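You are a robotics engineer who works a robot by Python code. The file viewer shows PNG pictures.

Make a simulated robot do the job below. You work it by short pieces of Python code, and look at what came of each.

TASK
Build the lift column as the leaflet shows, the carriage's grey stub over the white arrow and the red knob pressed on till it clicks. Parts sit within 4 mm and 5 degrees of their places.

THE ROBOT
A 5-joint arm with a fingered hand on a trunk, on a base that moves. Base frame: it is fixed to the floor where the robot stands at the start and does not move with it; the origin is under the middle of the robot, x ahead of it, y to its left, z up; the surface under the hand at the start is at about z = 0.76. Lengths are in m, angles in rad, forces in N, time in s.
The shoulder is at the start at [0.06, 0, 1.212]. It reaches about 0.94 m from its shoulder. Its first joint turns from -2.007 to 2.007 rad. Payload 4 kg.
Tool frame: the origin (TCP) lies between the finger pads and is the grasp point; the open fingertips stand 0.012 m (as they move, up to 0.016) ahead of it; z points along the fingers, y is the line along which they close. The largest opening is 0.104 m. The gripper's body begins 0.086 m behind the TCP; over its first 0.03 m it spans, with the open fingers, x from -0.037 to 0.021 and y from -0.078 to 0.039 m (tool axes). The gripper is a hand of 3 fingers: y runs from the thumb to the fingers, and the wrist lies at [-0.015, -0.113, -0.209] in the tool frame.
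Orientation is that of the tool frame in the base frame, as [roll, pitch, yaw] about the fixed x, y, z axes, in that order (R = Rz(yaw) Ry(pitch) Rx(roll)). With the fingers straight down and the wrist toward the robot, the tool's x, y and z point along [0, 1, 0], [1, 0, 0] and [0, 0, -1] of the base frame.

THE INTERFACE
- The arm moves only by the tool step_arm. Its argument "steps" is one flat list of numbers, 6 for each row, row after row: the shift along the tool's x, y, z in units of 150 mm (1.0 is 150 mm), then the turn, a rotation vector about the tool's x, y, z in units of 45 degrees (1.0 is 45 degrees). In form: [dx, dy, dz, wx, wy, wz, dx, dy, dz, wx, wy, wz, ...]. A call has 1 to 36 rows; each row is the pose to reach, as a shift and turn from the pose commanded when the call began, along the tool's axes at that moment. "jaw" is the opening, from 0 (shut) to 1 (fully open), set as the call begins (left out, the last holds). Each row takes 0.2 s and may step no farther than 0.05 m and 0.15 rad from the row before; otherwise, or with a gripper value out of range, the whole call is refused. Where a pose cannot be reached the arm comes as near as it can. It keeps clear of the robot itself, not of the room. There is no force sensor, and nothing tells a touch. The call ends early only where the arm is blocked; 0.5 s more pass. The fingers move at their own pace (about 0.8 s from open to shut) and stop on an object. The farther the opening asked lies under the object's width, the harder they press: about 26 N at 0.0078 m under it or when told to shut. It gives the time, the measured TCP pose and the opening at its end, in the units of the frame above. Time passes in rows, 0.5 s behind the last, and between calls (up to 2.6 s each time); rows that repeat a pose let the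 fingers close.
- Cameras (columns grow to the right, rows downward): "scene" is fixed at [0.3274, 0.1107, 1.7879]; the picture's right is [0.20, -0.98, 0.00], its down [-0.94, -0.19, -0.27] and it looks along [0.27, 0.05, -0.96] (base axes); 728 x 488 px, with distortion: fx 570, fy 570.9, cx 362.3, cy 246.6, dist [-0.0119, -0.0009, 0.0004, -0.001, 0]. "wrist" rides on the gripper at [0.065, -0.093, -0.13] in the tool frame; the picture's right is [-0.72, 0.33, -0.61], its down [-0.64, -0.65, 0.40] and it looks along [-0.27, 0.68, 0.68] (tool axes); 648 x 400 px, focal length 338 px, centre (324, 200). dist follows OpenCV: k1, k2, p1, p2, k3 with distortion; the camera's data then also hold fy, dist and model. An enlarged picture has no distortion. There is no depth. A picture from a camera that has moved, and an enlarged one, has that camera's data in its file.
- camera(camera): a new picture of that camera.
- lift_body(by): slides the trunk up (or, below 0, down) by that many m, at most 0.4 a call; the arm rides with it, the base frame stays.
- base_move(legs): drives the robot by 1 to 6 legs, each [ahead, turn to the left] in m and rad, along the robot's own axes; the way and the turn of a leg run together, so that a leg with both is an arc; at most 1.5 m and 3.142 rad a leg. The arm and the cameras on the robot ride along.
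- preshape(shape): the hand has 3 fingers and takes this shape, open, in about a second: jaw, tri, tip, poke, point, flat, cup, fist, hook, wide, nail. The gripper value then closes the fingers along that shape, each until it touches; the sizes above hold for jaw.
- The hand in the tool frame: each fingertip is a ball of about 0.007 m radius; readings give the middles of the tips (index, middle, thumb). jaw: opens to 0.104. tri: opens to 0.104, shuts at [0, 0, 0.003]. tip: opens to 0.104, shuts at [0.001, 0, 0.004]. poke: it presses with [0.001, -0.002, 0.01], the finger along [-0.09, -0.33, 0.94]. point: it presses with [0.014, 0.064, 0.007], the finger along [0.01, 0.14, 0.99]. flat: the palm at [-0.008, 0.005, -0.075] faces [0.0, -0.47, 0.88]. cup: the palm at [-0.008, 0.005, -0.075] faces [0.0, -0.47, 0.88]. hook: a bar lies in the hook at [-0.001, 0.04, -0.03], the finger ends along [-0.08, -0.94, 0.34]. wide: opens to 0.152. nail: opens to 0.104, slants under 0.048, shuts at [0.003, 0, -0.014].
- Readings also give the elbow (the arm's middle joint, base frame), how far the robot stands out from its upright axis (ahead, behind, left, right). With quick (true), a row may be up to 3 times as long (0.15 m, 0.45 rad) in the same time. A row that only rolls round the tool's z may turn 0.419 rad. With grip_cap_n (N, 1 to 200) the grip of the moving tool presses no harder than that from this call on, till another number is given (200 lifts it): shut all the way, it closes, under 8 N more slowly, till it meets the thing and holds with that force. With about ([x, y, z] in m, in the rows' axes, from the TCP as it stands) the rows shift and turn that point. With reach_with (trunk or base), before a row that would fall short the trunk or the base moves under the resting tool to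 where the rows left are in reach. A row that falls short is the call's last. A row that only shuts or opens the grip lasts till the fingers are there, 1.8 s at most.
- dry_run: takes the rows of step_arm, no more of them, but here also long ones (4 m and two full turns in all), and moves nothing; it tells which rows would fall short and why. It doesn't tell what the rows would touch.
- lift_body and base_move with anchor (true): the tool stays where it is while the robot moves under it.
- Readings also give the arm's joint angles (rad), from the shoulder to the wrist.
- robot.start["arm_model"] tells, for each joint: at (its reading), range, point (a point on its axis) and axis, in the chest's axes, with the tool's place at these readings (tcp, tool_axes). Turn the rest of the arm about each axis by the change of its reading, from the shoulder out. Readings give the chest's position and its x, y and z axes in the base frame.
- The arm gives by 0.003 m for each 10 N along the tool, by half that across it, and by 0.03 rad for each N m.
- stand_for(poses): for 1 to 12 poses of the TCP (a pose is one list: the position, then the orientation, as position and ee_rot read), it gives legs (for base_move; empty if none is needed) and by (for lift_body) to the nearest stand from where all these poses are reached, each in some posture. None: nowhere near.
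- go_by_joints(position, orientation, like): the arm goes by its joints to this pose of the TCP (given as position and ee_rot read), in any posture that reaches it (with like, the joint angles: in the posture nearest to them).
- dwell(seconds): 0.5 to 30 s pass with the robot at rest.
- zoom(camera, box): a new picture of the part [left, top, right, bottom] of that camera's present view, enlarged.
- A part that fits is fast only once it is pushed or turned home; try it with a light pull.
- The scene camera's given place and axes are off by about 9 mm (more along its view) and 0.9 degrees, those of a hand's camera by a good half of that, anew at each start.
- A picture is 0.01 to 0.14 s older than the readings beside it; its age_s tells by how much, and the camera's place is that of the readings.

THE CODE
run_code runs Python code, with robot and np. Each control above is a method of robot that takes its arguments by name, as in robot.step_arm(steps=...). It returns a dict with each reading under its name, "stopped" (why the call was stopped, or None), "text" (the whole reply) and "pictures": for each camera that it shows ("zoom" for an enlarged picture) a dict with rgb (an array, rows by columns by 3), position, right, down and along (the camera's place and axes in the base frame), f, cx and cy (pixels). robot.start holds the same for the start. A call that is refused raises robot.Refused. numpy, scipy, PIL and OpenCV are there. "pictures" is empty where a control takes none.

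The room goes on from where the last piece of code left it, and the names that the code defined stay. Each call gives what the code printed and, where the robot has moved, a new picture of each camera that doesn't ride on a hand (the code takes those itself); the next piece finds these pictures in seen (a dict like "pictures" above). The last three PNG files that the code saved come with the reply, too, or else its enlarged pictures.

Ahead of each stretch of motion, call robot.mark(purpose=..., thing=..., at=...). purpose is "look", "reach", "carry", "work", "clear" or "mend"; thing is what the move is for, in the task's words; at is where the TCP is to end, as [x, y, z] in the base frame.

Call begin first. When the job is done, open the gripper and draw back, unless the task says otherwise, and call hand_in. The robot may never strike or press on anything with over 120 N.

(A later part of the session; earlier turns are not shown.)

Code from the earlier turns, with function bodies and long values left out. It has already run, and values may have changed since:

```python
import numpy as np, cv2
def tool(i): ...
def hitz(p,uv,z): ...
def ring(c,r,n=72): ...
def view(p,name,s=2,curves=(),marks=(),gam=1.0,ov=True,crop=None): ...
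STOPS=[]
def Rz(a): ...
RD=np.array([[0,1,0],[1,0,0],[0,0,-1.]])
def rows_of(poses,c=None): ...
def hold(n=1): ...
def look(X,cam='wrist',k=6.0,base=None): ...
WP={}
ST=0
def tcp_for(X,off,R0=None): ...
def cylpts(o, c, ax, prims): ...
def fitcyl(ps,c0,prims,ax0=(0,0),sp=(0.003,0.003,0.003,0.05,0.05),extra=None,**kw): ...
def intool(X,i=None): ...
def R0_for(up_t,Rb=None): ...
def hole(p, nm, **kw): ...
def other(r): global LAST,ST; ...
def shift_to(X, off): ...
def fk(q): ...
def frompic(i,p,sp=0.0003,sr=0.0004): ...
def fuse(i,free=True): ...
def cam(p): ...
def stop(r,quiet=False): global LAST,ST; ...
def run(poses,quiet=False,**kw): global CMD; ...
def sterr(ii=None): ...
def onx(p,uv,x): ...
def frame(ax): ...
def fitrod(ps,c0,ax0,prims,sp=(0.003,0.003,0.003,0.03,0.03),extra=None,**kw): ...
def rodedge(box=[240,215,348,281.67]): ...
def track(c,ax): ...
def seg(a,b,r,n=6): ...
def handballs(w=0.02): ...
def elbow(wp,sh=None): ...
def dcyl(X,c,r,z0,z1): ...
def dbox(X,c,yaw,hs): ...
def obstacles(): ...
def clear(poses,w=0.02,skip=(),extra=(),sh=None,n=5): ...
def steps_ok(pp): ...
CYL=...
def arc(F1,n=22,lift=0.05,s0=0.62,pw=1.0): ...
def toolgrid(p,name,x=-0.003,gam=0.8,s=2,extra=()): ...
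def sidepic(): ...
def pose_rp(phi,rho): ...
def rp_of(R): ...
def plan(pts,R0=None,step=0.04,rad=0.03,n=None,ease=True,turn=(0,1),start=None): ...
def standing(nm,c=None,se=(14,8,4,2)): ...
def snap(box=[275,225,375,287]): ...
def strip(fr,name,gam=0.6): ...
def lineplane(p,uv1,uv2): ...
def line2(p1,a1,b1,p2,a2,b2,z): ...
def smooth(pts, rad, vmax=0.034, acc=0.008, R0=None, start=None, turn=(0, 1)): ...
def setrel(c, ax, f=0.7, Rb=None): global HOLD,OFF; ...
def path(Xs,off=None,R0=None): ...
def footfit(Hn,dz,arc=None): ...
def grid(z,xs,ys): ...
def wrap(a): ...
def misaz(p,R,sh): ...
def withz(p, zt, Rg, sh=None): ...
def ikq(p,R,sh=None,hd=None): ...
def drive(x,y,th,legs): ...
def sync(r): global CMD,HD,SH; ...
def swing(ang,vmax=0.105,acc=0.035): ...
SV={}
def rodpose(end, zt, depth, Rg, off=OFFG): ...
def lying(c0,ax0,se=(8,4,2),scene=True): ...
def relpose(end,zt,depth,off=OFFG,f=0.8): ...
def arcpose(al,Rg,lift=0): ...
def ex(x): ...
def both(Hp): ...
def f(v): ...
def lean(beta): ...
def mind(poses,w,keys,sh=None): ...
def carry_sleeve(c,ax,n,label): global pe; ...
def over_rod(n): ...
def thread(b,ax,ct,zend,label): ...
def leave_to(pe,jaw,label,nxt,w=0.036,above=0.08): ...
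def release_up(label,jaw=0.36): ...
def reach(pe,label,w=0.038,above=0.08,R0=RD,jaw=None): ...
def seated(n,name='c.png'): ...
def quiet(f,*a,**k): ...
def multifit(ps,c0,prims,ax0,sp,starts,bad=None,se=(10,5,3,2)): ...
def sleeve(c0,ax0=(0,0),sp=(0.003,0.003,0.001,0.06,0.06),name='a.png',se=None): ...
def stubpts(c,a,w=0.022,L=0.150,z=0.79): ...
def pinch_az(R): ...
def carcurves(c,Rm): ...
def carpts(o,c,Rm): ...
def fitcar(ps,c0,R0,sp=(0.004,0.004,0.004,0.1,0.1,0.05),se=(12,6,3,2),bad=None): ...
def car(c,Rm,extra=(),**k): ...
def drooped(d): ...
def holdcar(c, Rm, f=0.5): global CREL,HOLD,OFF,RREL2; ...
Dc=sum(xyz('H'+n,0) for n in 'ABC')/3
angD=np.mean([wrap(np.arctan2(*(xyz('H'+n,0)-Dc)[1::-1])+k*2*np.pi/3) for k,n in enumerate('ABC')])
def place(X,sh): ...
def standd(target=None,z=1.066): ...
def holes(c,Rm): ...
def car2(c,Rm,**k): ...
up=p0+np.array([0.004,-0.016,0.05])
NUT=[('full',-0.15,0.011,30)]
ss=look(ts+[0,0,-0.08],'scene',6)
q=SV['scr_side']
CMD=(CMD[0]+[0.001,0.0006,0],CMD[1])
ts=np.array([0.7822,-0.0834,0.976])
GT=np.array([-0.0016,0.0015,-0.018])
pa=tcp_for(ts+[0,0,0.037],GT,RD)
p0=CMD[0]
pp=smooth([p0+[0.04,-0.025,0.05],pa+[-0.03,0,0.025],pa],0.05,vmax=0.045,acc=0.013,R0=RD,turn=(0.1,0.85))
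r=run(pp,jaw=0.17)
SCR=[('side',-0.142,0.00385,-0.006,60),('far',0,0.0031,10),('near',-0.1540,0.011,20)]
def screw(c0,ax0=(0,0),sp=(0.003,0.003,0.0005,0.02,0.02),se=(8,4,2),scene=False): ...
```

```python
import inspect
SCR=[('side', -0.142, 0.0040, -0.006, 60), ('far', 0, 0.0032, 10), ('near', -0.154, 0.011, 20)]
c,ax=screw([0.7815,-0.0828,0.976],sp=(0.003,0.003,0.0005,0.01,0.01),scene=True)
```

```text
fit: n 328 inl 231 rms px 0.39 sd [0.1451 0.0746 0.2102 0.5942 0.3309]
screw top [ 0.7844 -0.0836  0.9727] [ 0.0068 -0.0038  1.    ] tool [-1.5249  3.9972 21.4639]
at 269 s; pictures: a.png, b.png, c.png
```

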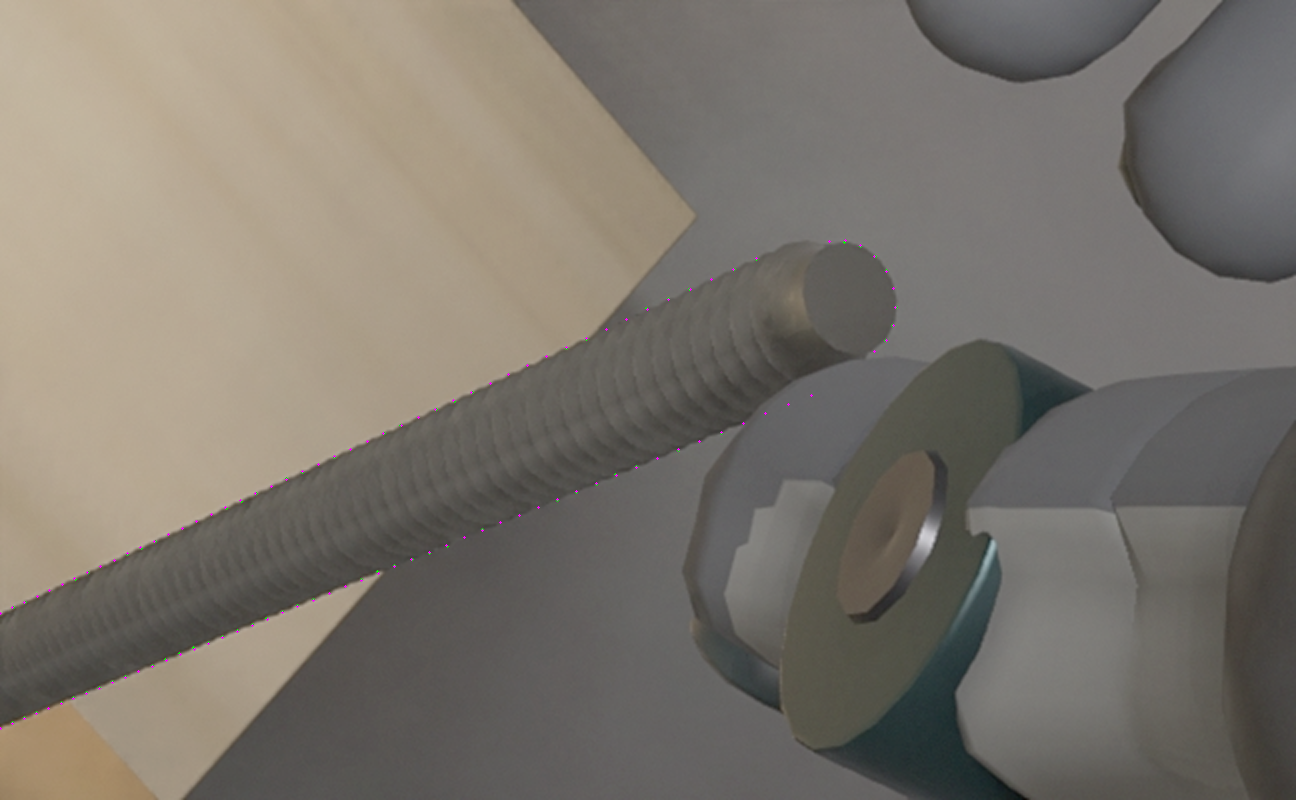

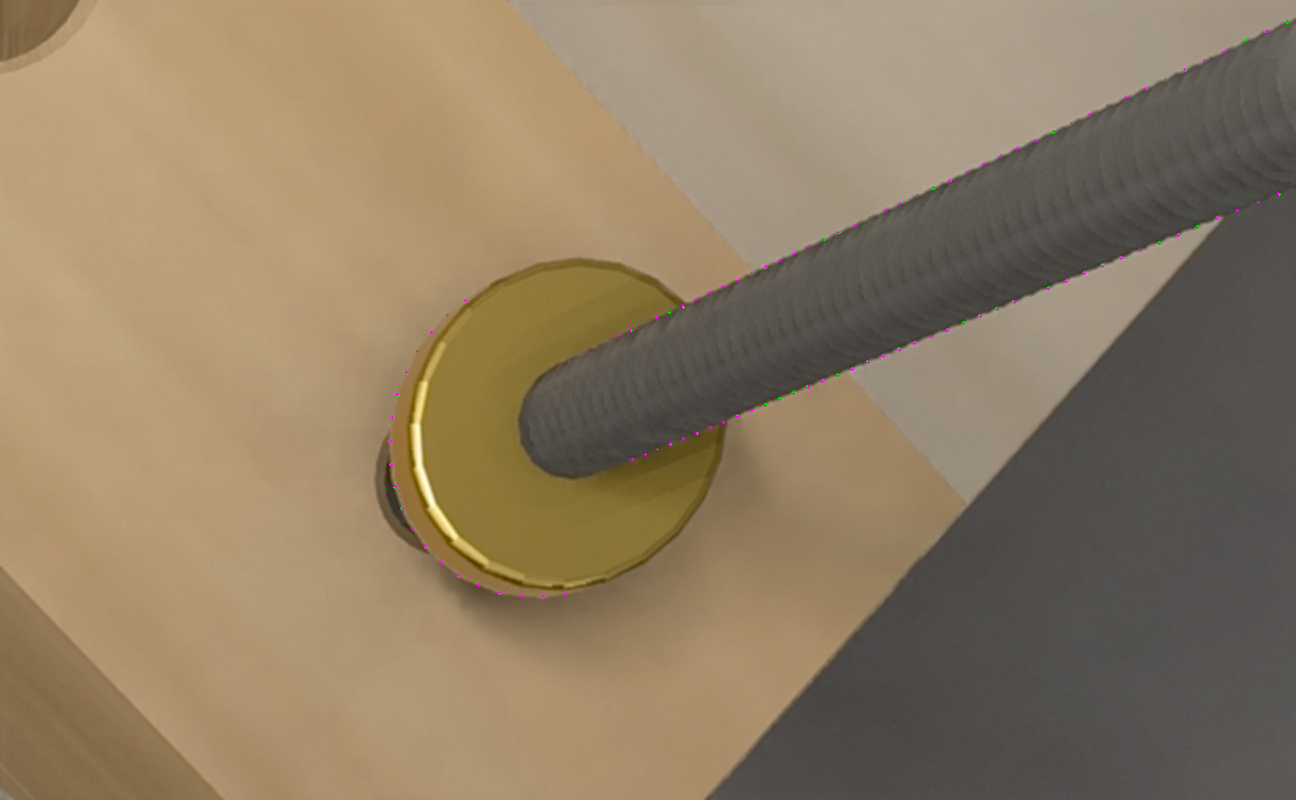

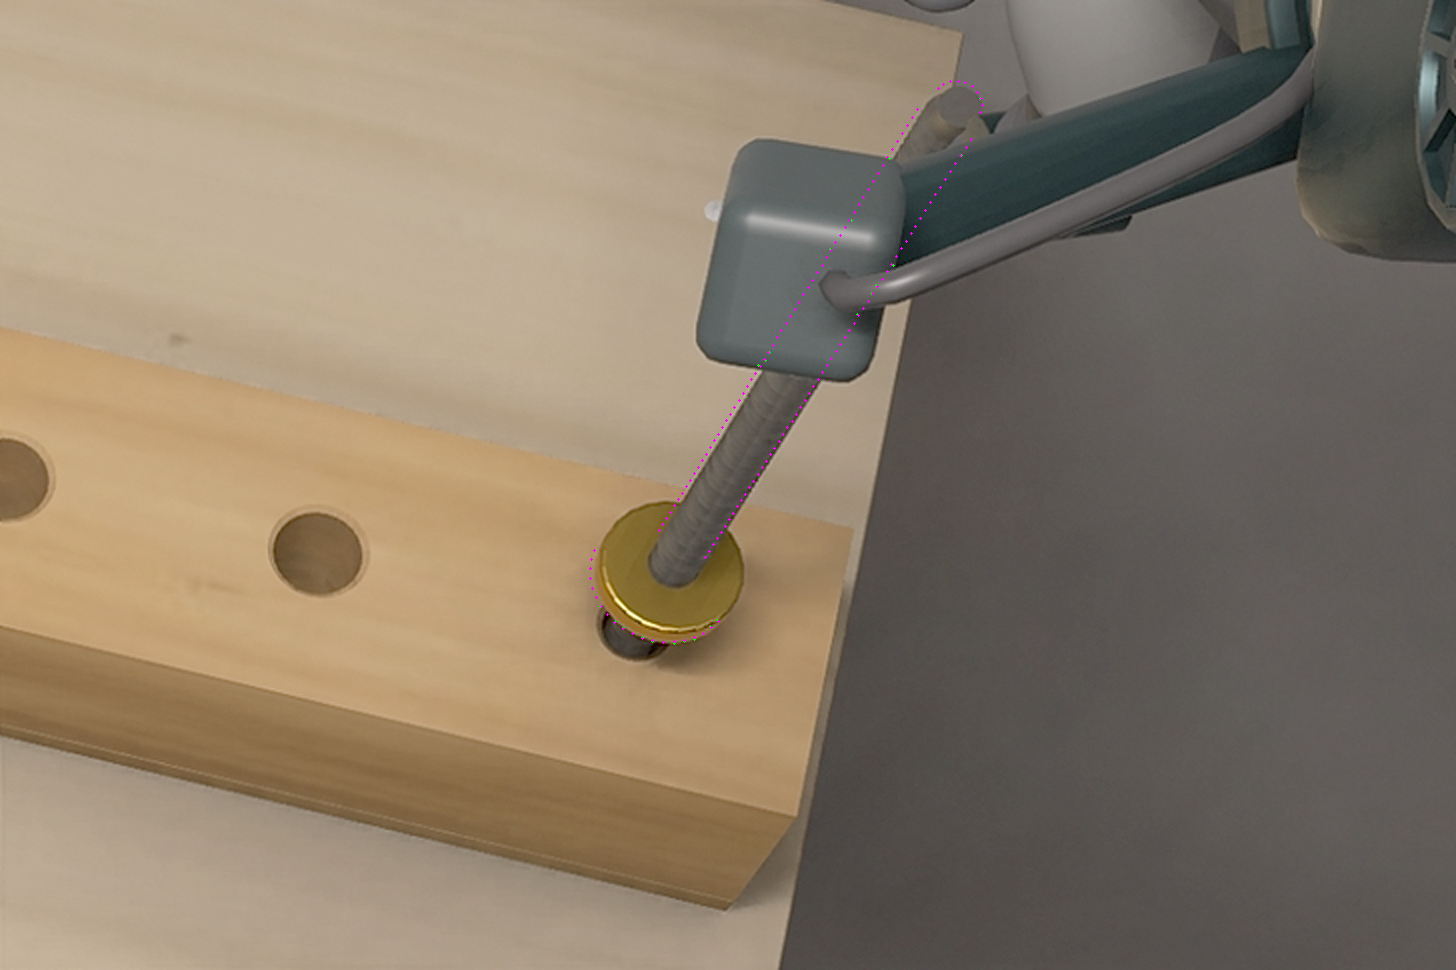

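```python
ts=np.array([0.7822,-0.0828,0.976])
GT=np.array([-0.0016,0.0015,-0.018])
print(intool(ts)*1e3)
pe=shift_to(ts,GT); print(pe, CMD[0])
pp=smooth([np.r_[pe[:2],0.985],pe],[0.004],vmax=0.015,acc=0.006)
print(len(pp),steps_ok(pp))
assert robot.dry_run(steps=rows_of(pp))['text'].startswith('every row')
robot.mark(purpose='reach',thing='lead screw',at=[float(x) for x in pe])
r=run(pp)
print(intool(ts)*1e3)
w=look(ts+[0,0,-0.02],'wrist',4); view(w,'a.png',2,gam=0.6,curves=[ring(ts,0.0032)])
```

```text
[-0.478   1.8459 18.1586]
[ 0.7805 -0.0809  0.9588] [ 0.7805 -0.082   0.995 ]
5 (np.float64(0.013119953819944876), np.float64(0.0008498937612201193))
st 138 t 270.1 pos [ 0.7805 -0.082   0.9585] err mm [-0.  -1.  -0.3] rot mrad [-0.7  2.7  0.9] w 0.0156 stopped None
[ -1.0484   1.4941 -17.4634]
at 270 s; pictures: scene, a.png
```

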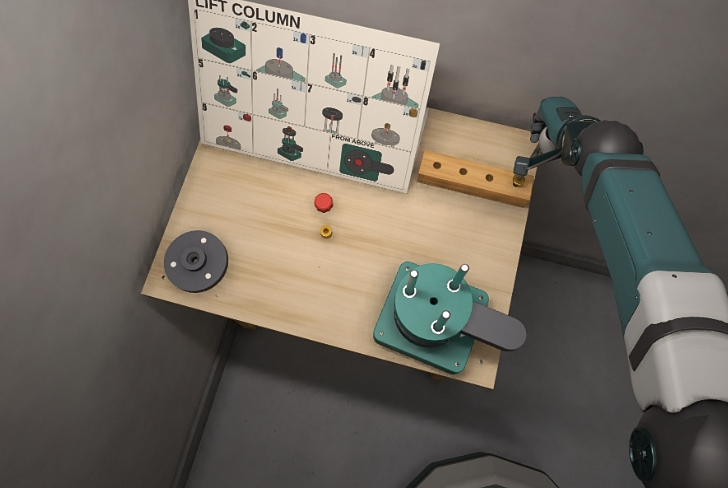

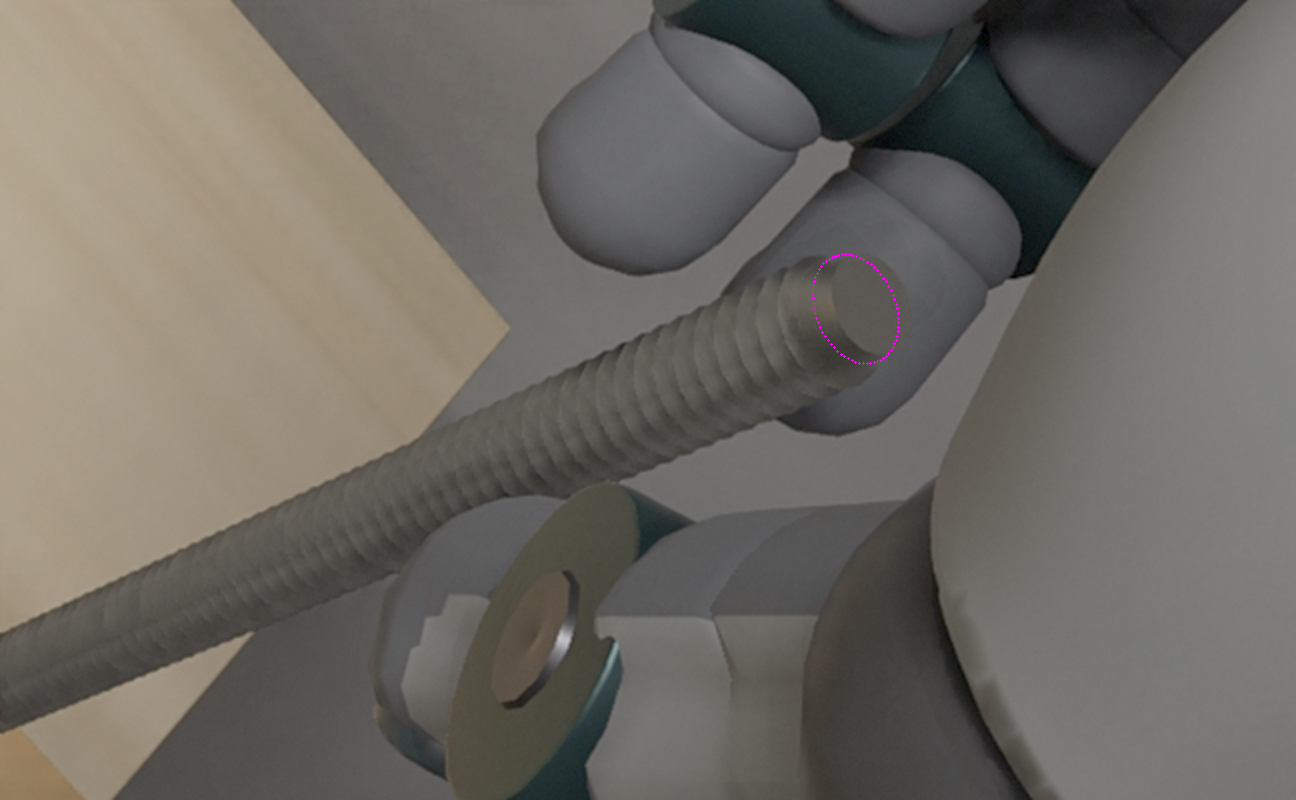

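```python
for z in (0.974,0.976,0.978,0.980):
    X=hitz(w,np.array([868/2,306/2]),z); f=(z-0.9727)/(0.9783-0.9727); Y=np.array([0.7844,-0.0836,0.9727])*(1-f)+f*np.array([0.7807,-0.0816,0.9783])
    print(z,X,Y,intool(np.ravel(X))*1e3)
print(r['text'])
```

```text
0.974 [ 0.7848 -0.0843  0.974 ] [ 0.7835 -0.0831  0.974 ] [ -2.8437   3.8527 -15.4692]
0.976 [ 0.783  -0.0834  0.976 ] [ 0.7822 -0.0824  0.976 ] [ -1.6942   2.206  -17.4651]
0.978 [ 0.7812 -0.0824  0.978 ] [ 0.7809 -0.0817  0.978 ] [ -0.5447   0.5592 -19.461 ]
0.98 [ 0.7794 -0.0815  0.98  ] [ 0.7796 -0.081   0.98  ] [  0.6049  -1.0876 -21.4569]
clock: 270.1
position: [0.7802, -0.0824, 0.9597]
ee_rot: [-3.137, 0.001, 1.695]
width: 0.0156
shape: jaw
fingertips: [[0.0058, 0.0163, 0.0045], [-0.0106, 0.0157, 0.0041], [-0.0004, -0.016, 0.0029]]
joint angles: [1.309, 1.194, 0.0, 0.866, 0.0, 0.438, -0.002]
elbow: [0.3414, -0.1484, 1.3024]
joints allow a turn about the tool's z of: [0.0, 0.0]
trunk travel left (down, up): [-0.725, 0.265]
robot x, y, heading: [0.0074, -0.254, 1.436]
stands out: [0.327, 0.286, 0.326, 0.8]
chest position: [0.0075, -0.2524, 1.2107]
chest axes: [[0.1374, 0.9905, 0.0], [-0.9905, 0.1374, 0.0001], [0.0001, 0.0, 1.0]]
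at 270 s; pictures: none, as the robot has not moved
```

```python
r=run(hold(3),jaw=0,grip_cap_n=8)
print(r['fingertips'],r['width'])
c,ax=screw([0.7815,-0.0822,0.977],sp=(0.003,0.003,0.0002,0.02,0.02))
```

```text
st 139 t 271.6 pos [ 0.7805 -0.082   0.9582] err mm [-0.1 -1.  -0.7] rot mrad [-0.8  3.1  0.9] w 0.0 stopped None
[[0.0058, 0.0006, 0.0024], [-0.0108, 0.0071, 0.0038], [0.0008, -0.0052, 0.0021]] 0.0
fit: n 116 inl 49 rms px 0.57 sd [0.2117 0.1283 0.1888 1.0942 0.7375]
screw top [ 0.7828 -0.0837  0.9771] [ 0.0062 -0.0012  1.    ] tool [ -2.0511   1.9819 -18.9112]
at 272 s; pictures: scene, a.png, b.png
```

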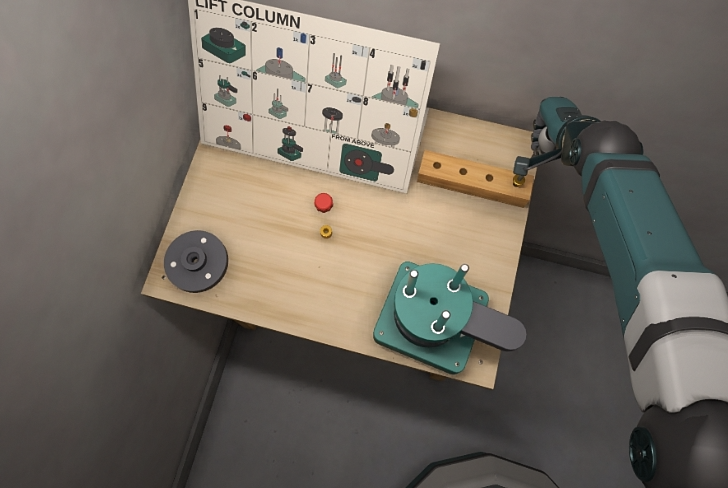

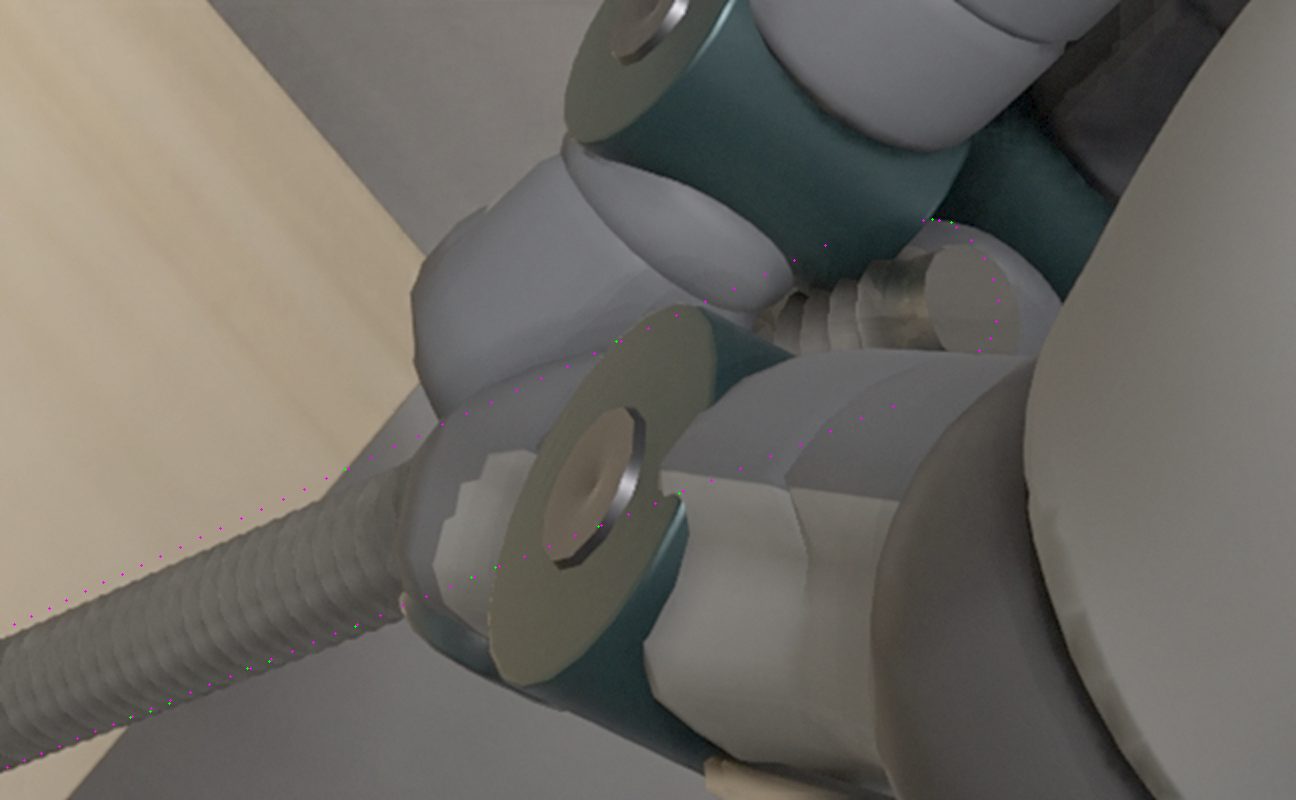

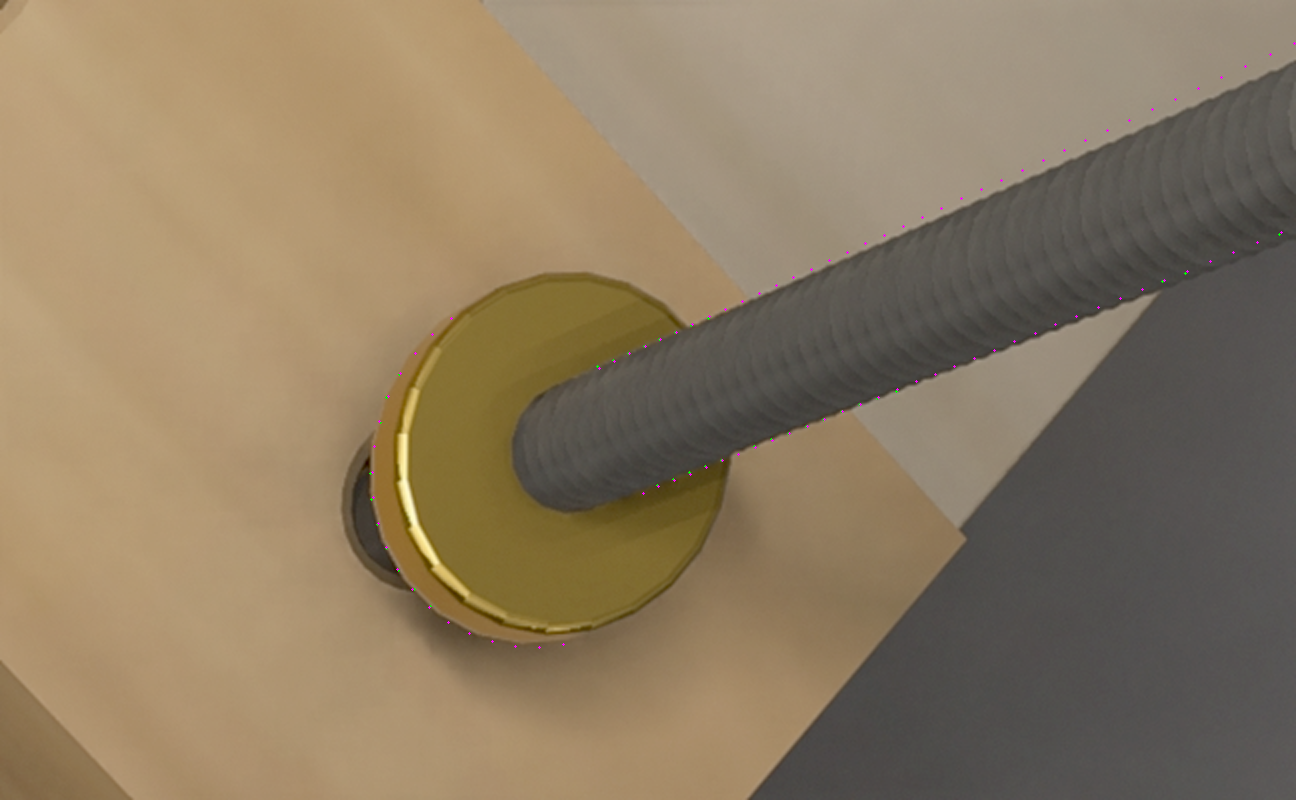

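```python
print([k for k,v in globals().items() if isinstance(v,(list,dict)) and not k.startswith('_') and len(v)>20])
q=robot.camera(camera='wrist'); print(q.keys()); print(q['text'])
c,ax=screw([0.7825,-0.0848,0.977],ax0=(0.005,-0.01),sp=(0.003,0.003,0.0002,0.02,0.02),se=(12,6,3,2))
print(intool(c-ax*0.022)*1e3)
```

```text
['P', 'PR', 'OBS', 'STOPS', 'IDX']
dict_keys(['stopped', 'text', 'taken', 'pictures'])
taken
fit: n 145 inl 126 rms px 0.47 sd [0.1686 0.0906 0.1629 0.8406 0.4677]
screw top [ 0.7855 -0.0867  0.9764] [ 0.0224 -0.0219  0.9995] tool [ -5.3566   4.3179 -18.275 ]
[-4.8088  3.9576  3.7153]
at 272 s; pictures: a.png, b.png
```

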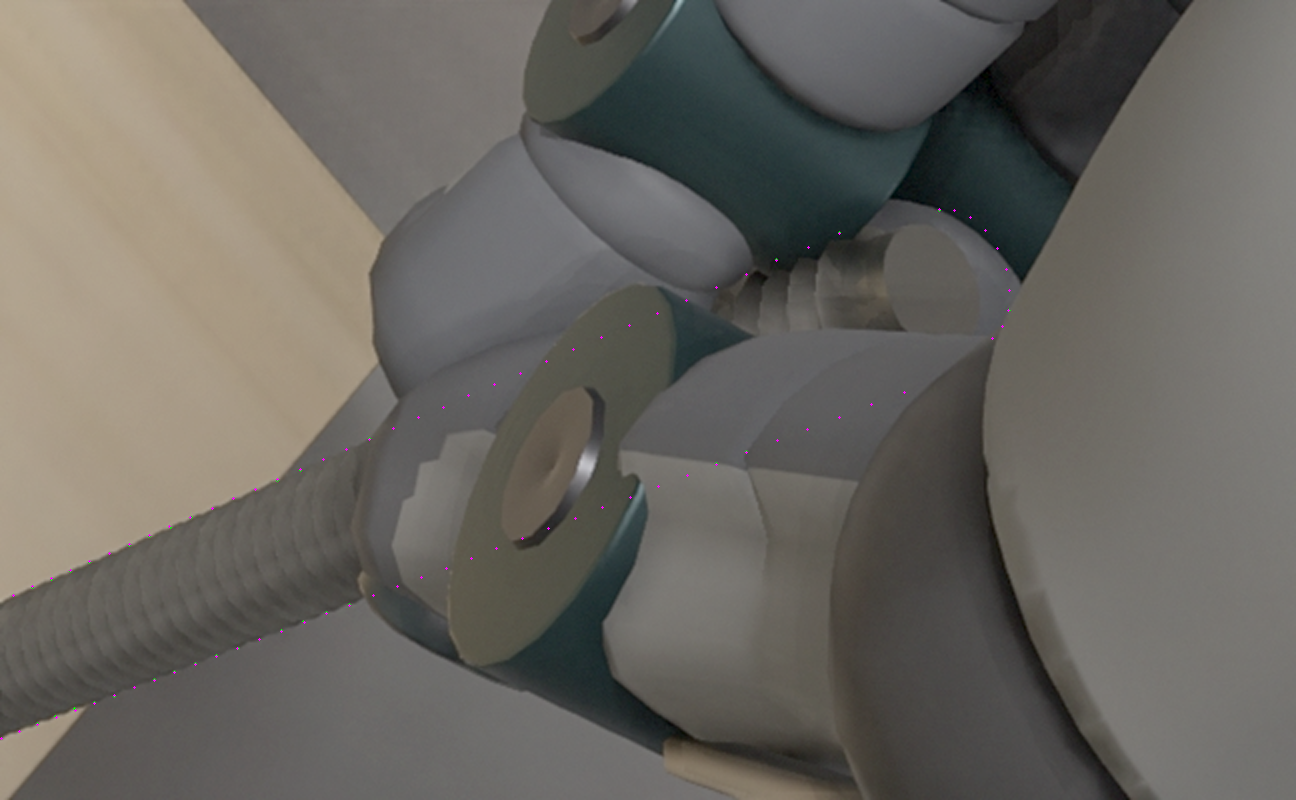

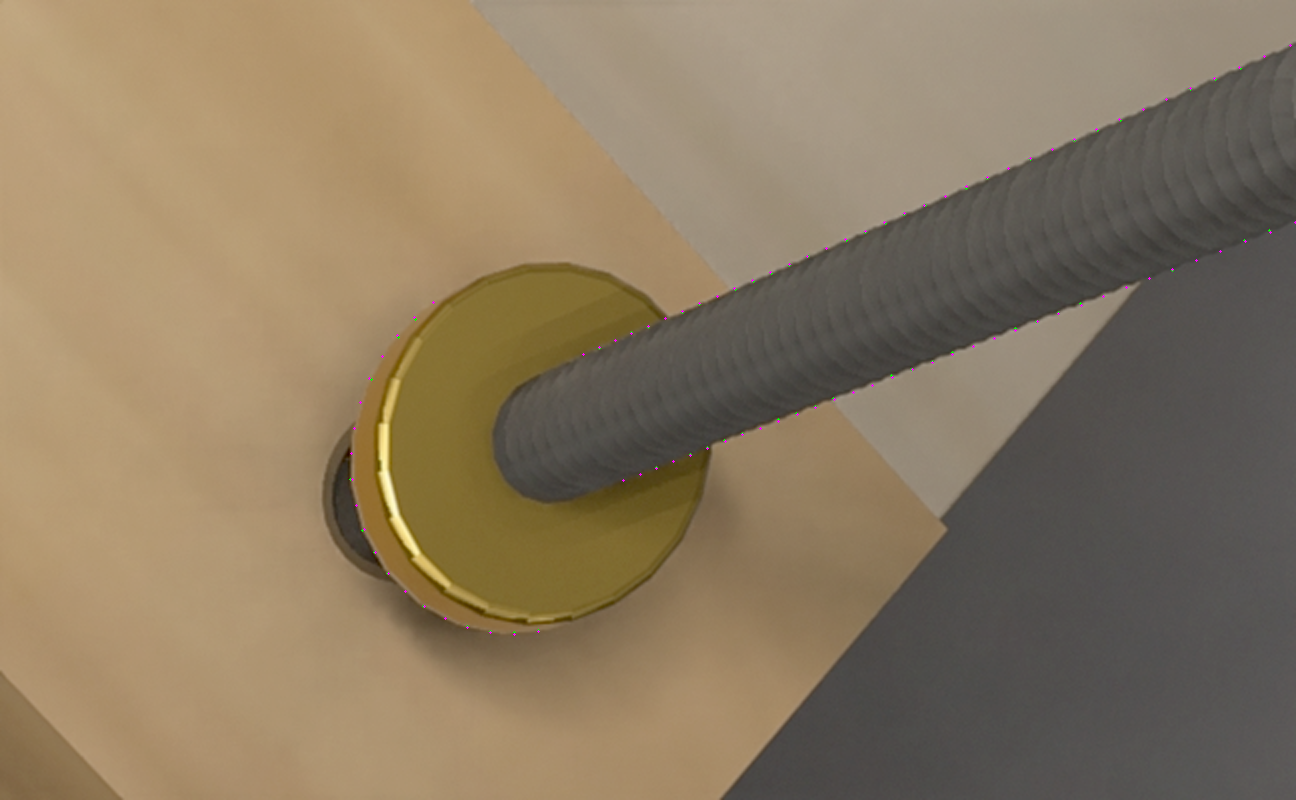

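```python
print(type(STOPS),len(STOPS)); 
it=STOPS.items() if isinstance(STOPS,dict) else enumerate(STOPS)
for i,s in it:
    if i==0 or i==1: print(type(s), s.keys() if isinstance(s,dict) else s)
    if isinstance(s,dict) and 'fingertips' in s and s['width']<0.014:
        print(i,s['clock'],s['shape'],s['width'],np.round(np.array(s['fingertips'])*1e3,1).tolist(),np.round(s['position'],3))
```

```text
<class 'list'> 140
<class 'dict'> dict_keys(['p', 'R', 'r', 'cmd', 'pr', 'Rr', 'pic'])
<class 'dict'> dict_keys(['p', 'R', 'r', 'cmd', 'pr', 'Rr', 'pic'])
at 272 s; pictures: none, as the robot has not moved
```

```python
for i,s in enumerate(STOPS):
    q=s['r']
    if isinstance(q,dict) and 'fingertips' in q and q['width']<0.014:
        print(i,q['clock'],q['shape'],q['width'],np.round(np.array(q['fingertips'])*1e3,1).tolist(),np.round(q['position'],3))
```

```text
10 18.2 jaw 0.0001 [[5.8, -3.3, 2.4], [-12.0, 5.0, 3.5], [0.7, -11.6, 2.2]] [0.793 0.066 0.97 ]
15 26.5 tip 0.0069 [[0.5, 9.9, 3.8], [-9.4, -2.5, -58.1], [1.6, -10.7, 3.4]] [0.795 0.07  0.971]
16 30.3 tip 0.0 [[0.9, 4.1, 3.4], [-9.2, -2.1, -59.2], [-2.1, -4.2, 2.2]] [0.474 0.035 1.07 ]
20 36.7 jaw 0.0087 [[6.3, 9.6, 3.9], [-11.0, 12.2, 4.7], [-0.6, -10.7, 3.4]] [ 0.617 -0.071  0.772]
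21 37.7 jaw 0.006 [[6.4, 7.1, 3.3], [-11.3, 8.2, 3.5], [0.0, -3.1, 1.6]] [ 0.618 -0.068  0.78 ]
22 39.7 jaw 0.0 [[5.9, 4.8, 3.8], [-11.2, 4.9, 3.2], [0.1, -4.2, 3.3]] [ 0.62  -0.07   0.782]
25 42.3 jaw 0.0134 [[6.4, 10.9, 5.2], [-10.5, 10.9, 3.7], [0.0, -20.5, 2.9]] [ 0.619 -0.07   0.774]
27 45.2 jaw 0.0045 [[6.2, 3.8, 4.3], [-10.3, 6.0, 3.0], [-0.2, -14.7, 2.7]] [ 0.611 -0.069  0.775]
28 46.3 jaw 0.0043 [[6.3, 2.5, 4.3], [-10.3, 6.0, 3.0], [0.7, -16.3, 2.4]] [ 0.621 -0.097  0.774]
31 50.6 jaw 0.0097 [[6.1, 6.5, 4.4], [-11.2, 10.9, 3.3], [0.3, -15.3, 3.1]] [ 0.617 -0.12   0.77 ]
32 52.1 jaw 0.0077 [[6.2, 5.9, 3.7], [-9.8, 9.0, 4.6], [0.3, -15.3, 3.1]] [ 0.618 -0.12   0.77 ]
33 53.6 jaw 0.0083 [[6.5, 6.5, 4.1], [-9.8, 9.0, 4.6], [0.3, -15.3, 3.1]] [ 0.617 -0.12   0.77 ]
34 55.5 jaw 0.0083 [[6.5, 6.5, 4.1], [-9.7, 8.2, 3.2], [1.0, -14.7, 3.0]] [ 0.621 -0.08   0.792]
35 60.3 jaw 0.0002 [[6.1, 4.0, 4.3], [-10.9, 3.4, 4.4], [-0.4, -7.3, 3.2]] [0.66  0.121 0.979]
37 64.2 hook 0.0001 [[6.8, 2.9, -56.7], [-9.7, 2.9, -55.3], [39.9, 52.5, -44.0]] [0.66  0.122 0.979]
40 71.2 jaw 0.0087 [[6.4, 7.2, 2.5], [-10.8, 9.8, 3.8], [0.7, -8.5, 2.3]] [0.791 0.02  0.972]
41 71.9 jaw 0.0062 [[5.8, 6.8, 3.1], [-12.1, 10.5, 3.5], [1.2, -7.8, 1.9]] [0.791 0.02  0.972]
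42 73.9 jaw 0.0067 [[6.2, 7.9, 3.8], [-11.1, 9.7, 3.7], [1.3, -7.9, 2.4]] [0.791 0.02  0.972]
43 75.0 jaw 0.0058 [[6.2, 7.9, 3.8], [-11.1, 9.7, 3.7], [-0.2, -8.9, 1.8]] [0.791 0.018 0.991]
44 77.0 jaw 0.0056 [[6.2, 7.9, 3.8], [-10.8, 10.6, 5.6], [-0.5, -10.4, 1.7]] [0.791 0.018 0.991]
45 77.9 jaw 0.0013 [[7.4, -1.9, 0.7], [-12.8, 1.2, -0.1], [-1.6, 5.1, -1.4]] [0.793 0.018 0.993]
46 80.1 jaw 0.0001 [[5.7, -3.2, -1.2], [-10.5, 0.2, 2.6], [-0.9, 9.2, -3.2]] [0.792 0.018 0.991]
47 82.1 jaw 0.0001 [[5.7, -3.2, -1.2], [-10.5, 0.2, 2.6], [-0.9, 9.2, -3.2]] [0.792 0.018 0.991]
50 86.2 jaw 0.0028 [[6.1, 8.2, 4.0], [-10.9, 9.3, 4.2], [0.9, -10.2, 3.6]] [0.795 0.022 0.966]
51 87.0 jaw 0.0028 [[6.1, 8.2, 4.0], [-10.9, 9.3, 4.2], [0.9, -10.2, 3.6]] [0.796 0.02  0.982]
52 88.5 jaw 0.0028 [[6.1, 8.2, 4.0], [-10.9, 9.3, 4.2], [0.9, -10.2, 3.6]] [0.796 0.02  0.982]
53 90.0 jaw 0.0028 [[6.1, 8.2, 4.0], [-10.9, 9.3, 4.2], [0.9, -10.2, 3.6]] [0.796 0.02  0.982]
54 91.5 jaw 0.0028 [[6.1, 8.2, 4.0], [-10.9, 9.3, 4.2], [0.9, -10.2, 3.6]] [0.796 0.02  0.982]
55 93.0 jaw 0.0028 [[6.1, 8.2, 4.0], [-10.9, 9.3, 4.2], [0.9, -10.2, 3.6]] [0.796 0.02  0.982]
56 94.0 jaw 0.0028 [[6.1, 8.2, 4.0], [-10.9, 9.3, 4.2], [0.9, -10.2, 3.6]] [0.793 0.013 1.015]
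59 97.9 jaw 0.0059 [[6.0, 7.1, 2.8], [-10.5, 11.7, 3.5], [-0.1, -7.4, 2.0]] [0.782 0.01  0.969]
60 99.2 jaw 0.0057 [[5.7, 5.9, 2.7], [-10.5, 10.7, 3.3], [1.4, -7.9, 1.8]] [0.789 0.021 0.981]
61 100.7 jaw 0.006 [[6.3, 4.5, 2.2], [-11.7, 12.2, 3.9], [0.7, -8.0, 1.9]] [0.789 0.021 0.981]
62 102.2 jaw 0.0049 [[6.3, 4.5, 2.2], [-10.6, 11.2, 4.2], [0.4, -7.6, 2.9]] [0.789 0.021 0.981]
63 103.7 jaw 0.0049 [[5.5, 6.2, 2.2], [-10.6, 11.2, 4.2], [-0.4, -8.2, 1.6]] [0.789 0.021 0.981]
64 105.2 jaw 0.0031 [[5.5, 6.2, 2.2], [-10.6, 11.2, 4.2], [-0.1, -9.0, 3.3]] [0.789 0.021 0.981]
65 106.1 jaw 0.0043 [[5.5, 6.2, 2.2], [-10.6, 11.2, 4.2], [1.2, -8.0, 2.8]] [0.789 0.021 0.972]
66 107.4 jaw 0.0116 [[5.3, 12.3, 4.4], [-11.1, 14.3, 3.8], [0.2, -13.8, 3.3]] [0.789 0.021 0.969]
67 108.7 jaw 0.0123 [[5.3, 13.1, 3.6], [-11.1, 14.3, 3.8], [0.2, -13.8, 3.3]] [0.789 0.02  0.972]
68 109.6 jaw 0.0052 [[6.0, 8.1, 3.0], [-10.8, 10.0, 3.6], [0.1, -7.9, 2.9]] [0.789 0.02  0.971]
69 110.5 jaw 0.0027 [[6.0, 8.1, 3.0], [-10.8, 10.0, 3.6], [0.2, -7.5, 2.8]] [0.788 0.021 0.987]
70 112.5 jaw 0.0031 [[6.4, 5.9, 2.7], [-10.8, 10.0, 3.6], [0.2, -7.5, 2.8]] [0.788 0.022 0.987]
71 114.5 jaw 0.0031 [[6.4, 5.9, 2.7], [-10.8, 10.0, 3.6], [0.2, -7.5, 2.8]] [0.788 0.022 0.987]
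72 116.5 jaw 0.0034 [[6.4, 5.9, 2.7], [-10.8, 10.0, 3.6], [0.2, -7.5, 2.8]] [0.788 0.022 0.987]
73 118.5 jaw 0.0041 [[6.4, 5.9, 2.7], [-10.8, 10.0, 3.6], [0.2, -7.5, 2.8]] [0.788 0.022 0.987]
74 122.4 jaw 0.004 [[5.0, 5.5, 3.3], [-11.9, 9.3, 3.3], [0.2, -7.5, 2.8]] [0.469 0.037 1.061]
75 124.3 jaw 0.0022 [[6.3, 6.7, 3.1], [-11.9, 9.3, 3.3], [0.2, -7.5, 2.8]] [0.47  0.038 1.044]
76 126.0 jaw 0.0028 [[6.3, 6.7, 3.1], [-11.9, 9.3, 3.3], [0.2, -7.5, 2.8]] [0.471 0.036 1.018]
80 133.6 jaw 0.0019 [[6.3, 1.0, 2.6], [-10.9, 10.7, 3.2], [0.8, -8.3, 1.8]] [ 0.785 -0.03   0.97 ]
81 134.3 jaw 0.0096 [[5.9, 4.6, 3.5], [-11.2, 14.1, 3.5], [0.8, -12.6, 1.7]] [ 0.785 -0.033  0.97 ]
82 136.2 jaw 0.0025 [[5.7, 9.0, 4.4], [-12.0, 8.7, 4.5], [0.8, -9.2, 3.4]] [ 0.785 -0.032  0.969]
83 139.7 jaw 0.0026 [[5.7, 9.0, 4.4], [-11.3, 8.0, 3.5], [0.1, -8.3, 2.7]] [0.517 0.086 1.061]
84 140.8 jaw 0.0026 [[5.7, 9.0, 4.4], [-11.3, 8.0, 3.5], [0.1, -8.3, 2.7]] [0.517 0.088 1.056]
85 142.8 jaw 0.0027 [[5.7, 9.0, 4.4], [-11.1, 8.2, 3.1], [-0.3, -9.1, 3.7]] [0.52  0.087 1.017]
92 167.7 jaw 0.0058 [[6.4, 10.1, 4.9], [-10.9, 5.9, 3.0], [0.1, -11.1, 3.3]] [ 0.703 -0.13   0.766]
93 168.9 jaw 0.0039 [[5.6, 8.8, 3.5], [-10.9, 5.9, 3.0], [0.1, -11.1, 3.3]] [ 0.704 -0.148  0.767]
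95 172.6 jaw 0.0009 [[5.9, 7.8, 5.4], [-11.1, 5.6, 3.4], [-0.5, -9.1, 2.9]] [ 0.703 -0.134  0.767]
96 174.3 jaw 0.0019 [[5.8, 8.1, 4.6], [-11.0, 6.5, 4.2], [-0.5, -9.1, 2.9]] [ 0.703 -0.12   0.852]
97 177.9 jaw 0.0005 [[7.9, 7.1, 4.6], [-11.0, 6.5, 4.2], [1.5, -10.3, 2.6]] [0.703 0.049 0.968]
98 180.8 jaw 0.0023 [[5.7, 5.6, 4.0], [-11.0, 6.5, 4.2], [-0.6, -10.8, 3.1]] [0.539 0.017 1.061]
99 181.9 jaw 0.0024 [[5.7, 5.6, 4.0], [-11.0, 6.5, 4.2], [-0.6, -10.8, 3.1]] [0.54  0.018 1.057]
100 183.5 jaw 0.0011 [[5.7, 5.6, 4.0], [-11.0, 6.5, 4.2], [1.9, -10.6, 2.9]] [0.538 0.019 1.048]
101 184.6 jaw 0.002 [[5.7, 5.6, 4.0], [-11.0, 6.5, 4.2], [1.2, -9.1, 2.9]] [0.538 0.018 1.049]
102 185.9 jaw 0.002 [[5.4, 5.6, 4.2], [-10.9, 8.4, 4.2], [1.2, -9.1, 2.9]] [0.538 0.017 1.053]
103 187.2 jaw 0.002 [[5.4, 5.6, 4.2], [-10.9, 8.4, 4.2], [1.2, -9.1, 2.9]] [0.539 0.02  1.042]
104 188.7 jaw 0.0012 [[4.9, 5.8, 3.4], [-12.3, 7.3, 4.1], [0.6, -9.2, 2.9]] [0.54  0.018 1.014]
116 221.2 jaw 0.0137 [[5.4, 12.1, 4.1], [-11.4, 11.6, 4.0], [-0.5, -17.4, 2.4]] [0.522 0.087 1.064]
117 222.9 jaw 0.0137 [[5.4, 12.1, 4.1], [-11.4, 11.6, 4.0], [0.5, -16.8, 3.2]] [0.522 0.086 0.987]
120 229.6 jaw 0.0136 [[6.2, 15.1, 5.3], [-11.6, 14.7, 4.3], [0.5, -17.0, 4.7]] [0.488 0.332 0.799]
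121 233.2 jaw 0.0106 [[7.0, 12.7, 4.1], [-10.9, 14.0, 4.4], [-0.6, -14.1, 2.5]] [0.473 0.034 1.078]
122 234.7 jaw 0.0106 [[7.0, 12.7, 4.1], [-10.9, 14.0, 4.4], [-0.6, -14.1, 2.5]] [0.473 0.035 1.061]
123 236.2 jaw 0.0105 [[7.0, 12.7, 4.1], [-10.9, 14.0, 4.4], [-0.6, -14.1, 2.5]] [0.474 0.037 0.985]
139 271.6 jaw 0.0 [[5.8, 0.6, 2.4], [-10.8, 7.1, 3.8], [0.8, -5.2, 2.1]] [ 0.78  -0.082  0.959]
at 272 s; pictures: none, as the robot has not moved
```

```python
def scr_px():
    o,R=tool(ST)
    w=look(o+R@np.array([-0.003,0.003,-0.018]),'wrist',6); w2=look(o+R@np.array([-0.003,0.003,0.135]),'wrist',6)
    return w,w2
A0=scr_px()
p0=CMD[0].copy()
robot.mark(purpose='carry',thing='lead screw',at=[0.511,0.045,1.06])
pp=smooth([p0+[0,0,0.018]],[],vmax=0.008,acc=0.004)
print(len(pp))
r=run(pp,grip_cap_n=6)
print(np.array(r['fingertips'])*1e3,r['width'])
A1=scr_px()
import PIL.Image as PI
im=np.vstack([np.hstack([A0[0]['rgb'],A1[0]['rgb']]),np.hstack([A0[1]['rgb'],A1[1]['rgb']])])
PI.fromarray((255*(im/255.)**0.6).astype('uint8')).save('a.png')
```

```text
5
st 140 t 272.9 pos [ 0.7806 -0.0818  0.9757] err mm [ 0.1 -0.9 -1.1] rot mrad [-1.1  1.8  1.2] w 0.0 stopped None
[[  4.8   1.4   3.5]
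 [-12.    7.2   5.6]
 [  0.7  -6.6   2.4]] 0.0
at 273 s; pictures: scene, a.png
```

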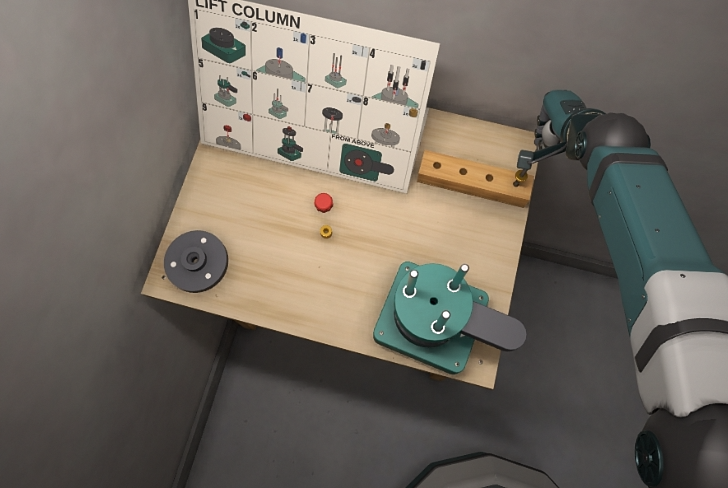

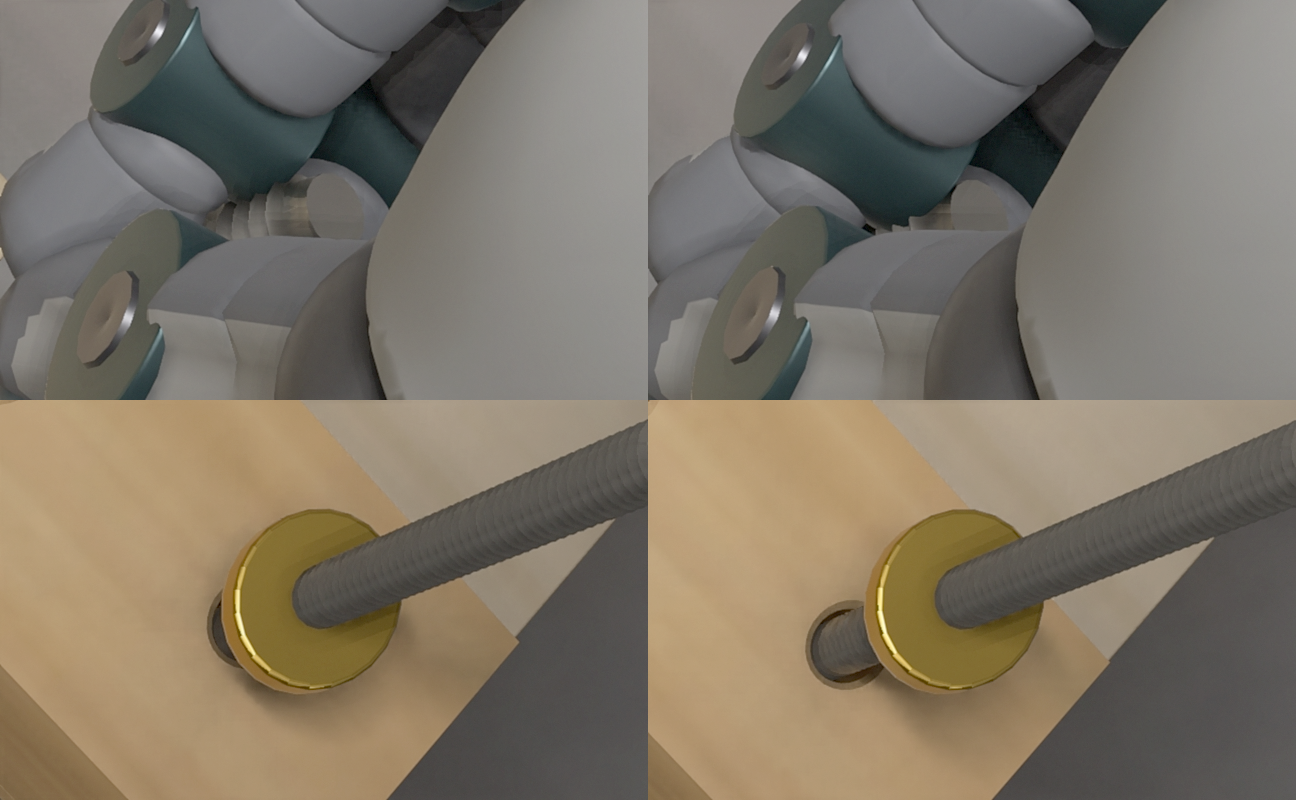

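```python
r=robot.dwell(seconds=2.5); stop(r)
print(np.array(r['fingertips'])*1e3,r['width'])
A2=scr_px()
im=np.vstack([np.hstack([A1[0]['rgb'],A2[0]['rgb']]),np.hstack([A1[1]['rgb'],A2[1]['rgb']])])
PI.fromarray((255*(im/255.)**0.6).astype('uint8')).save('a.png')
```

```text
st 141 t 275.4 pos [ 0.7806 -0.0819  0.9758] err mm [ 0.  -0.9 -1.1] rot mrad [-1.2  2.5  1.2] w 0.0 stopped None
[[  5.5   0.2   3.6]
 [-12.    7.2   5.6]
 [  0.7  -6.6   2.4]] 0.0
at 275 s; pictures: scene, a.png
```

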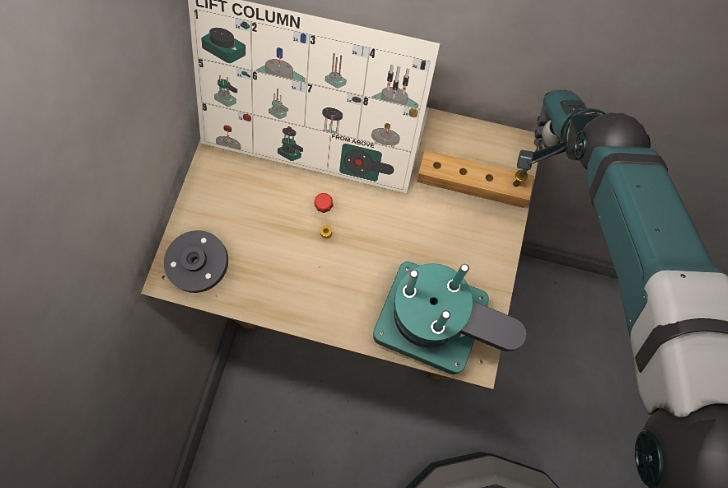

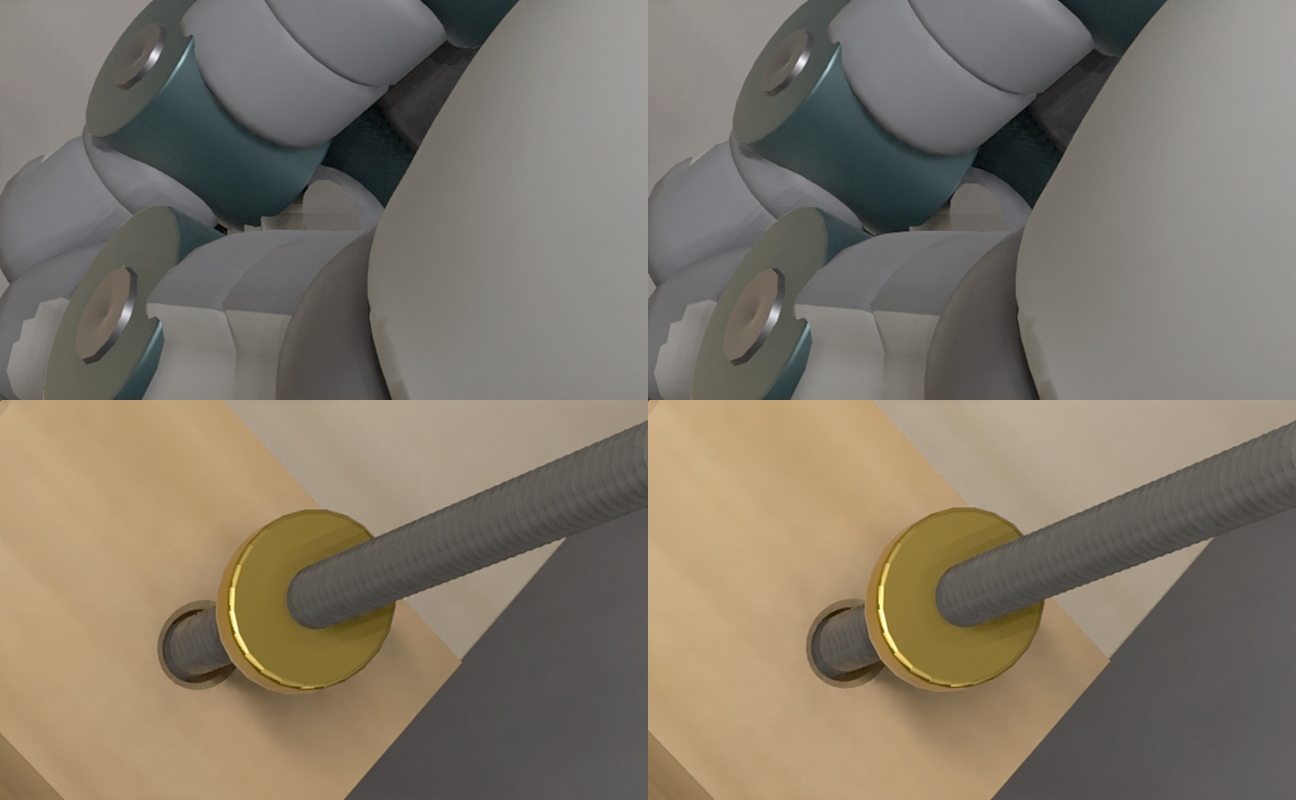

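```python
SCR=[('side', -0.142, 0.00393, -0.035, 60), ('near', -0.154, 0.011, 20), ('far',-0.1507,0.0108,14)]
o,R=tool(ST)
top=o+R@np.array([-0.0035,0.0025,-0.0185])
c,ax=screw(top,ax0=(0.015,-0.015),sp=(0.001,0.001,0.0003,0.03,0.03),se=(12,6,3,2))
foot=c-ax*0.211
print('foot',foot,intool(foot)*1e3)
```

```text
fit: n 167 inl 153 rms px 0.34 sd [0.321  0.1857 0.2417 2.4006 1.3802]
screw top [ 0.7837 -0.0863  0.9944] [ 0.0108 -0.0229  0.9997] tool [ -4.7563   2.5015 -18.6304]
foot [ 0.7814 -0.0814  0.7835] [  0.4961   1.4113 192.3014]
at 275 s; pictures: a.png, b.png
```

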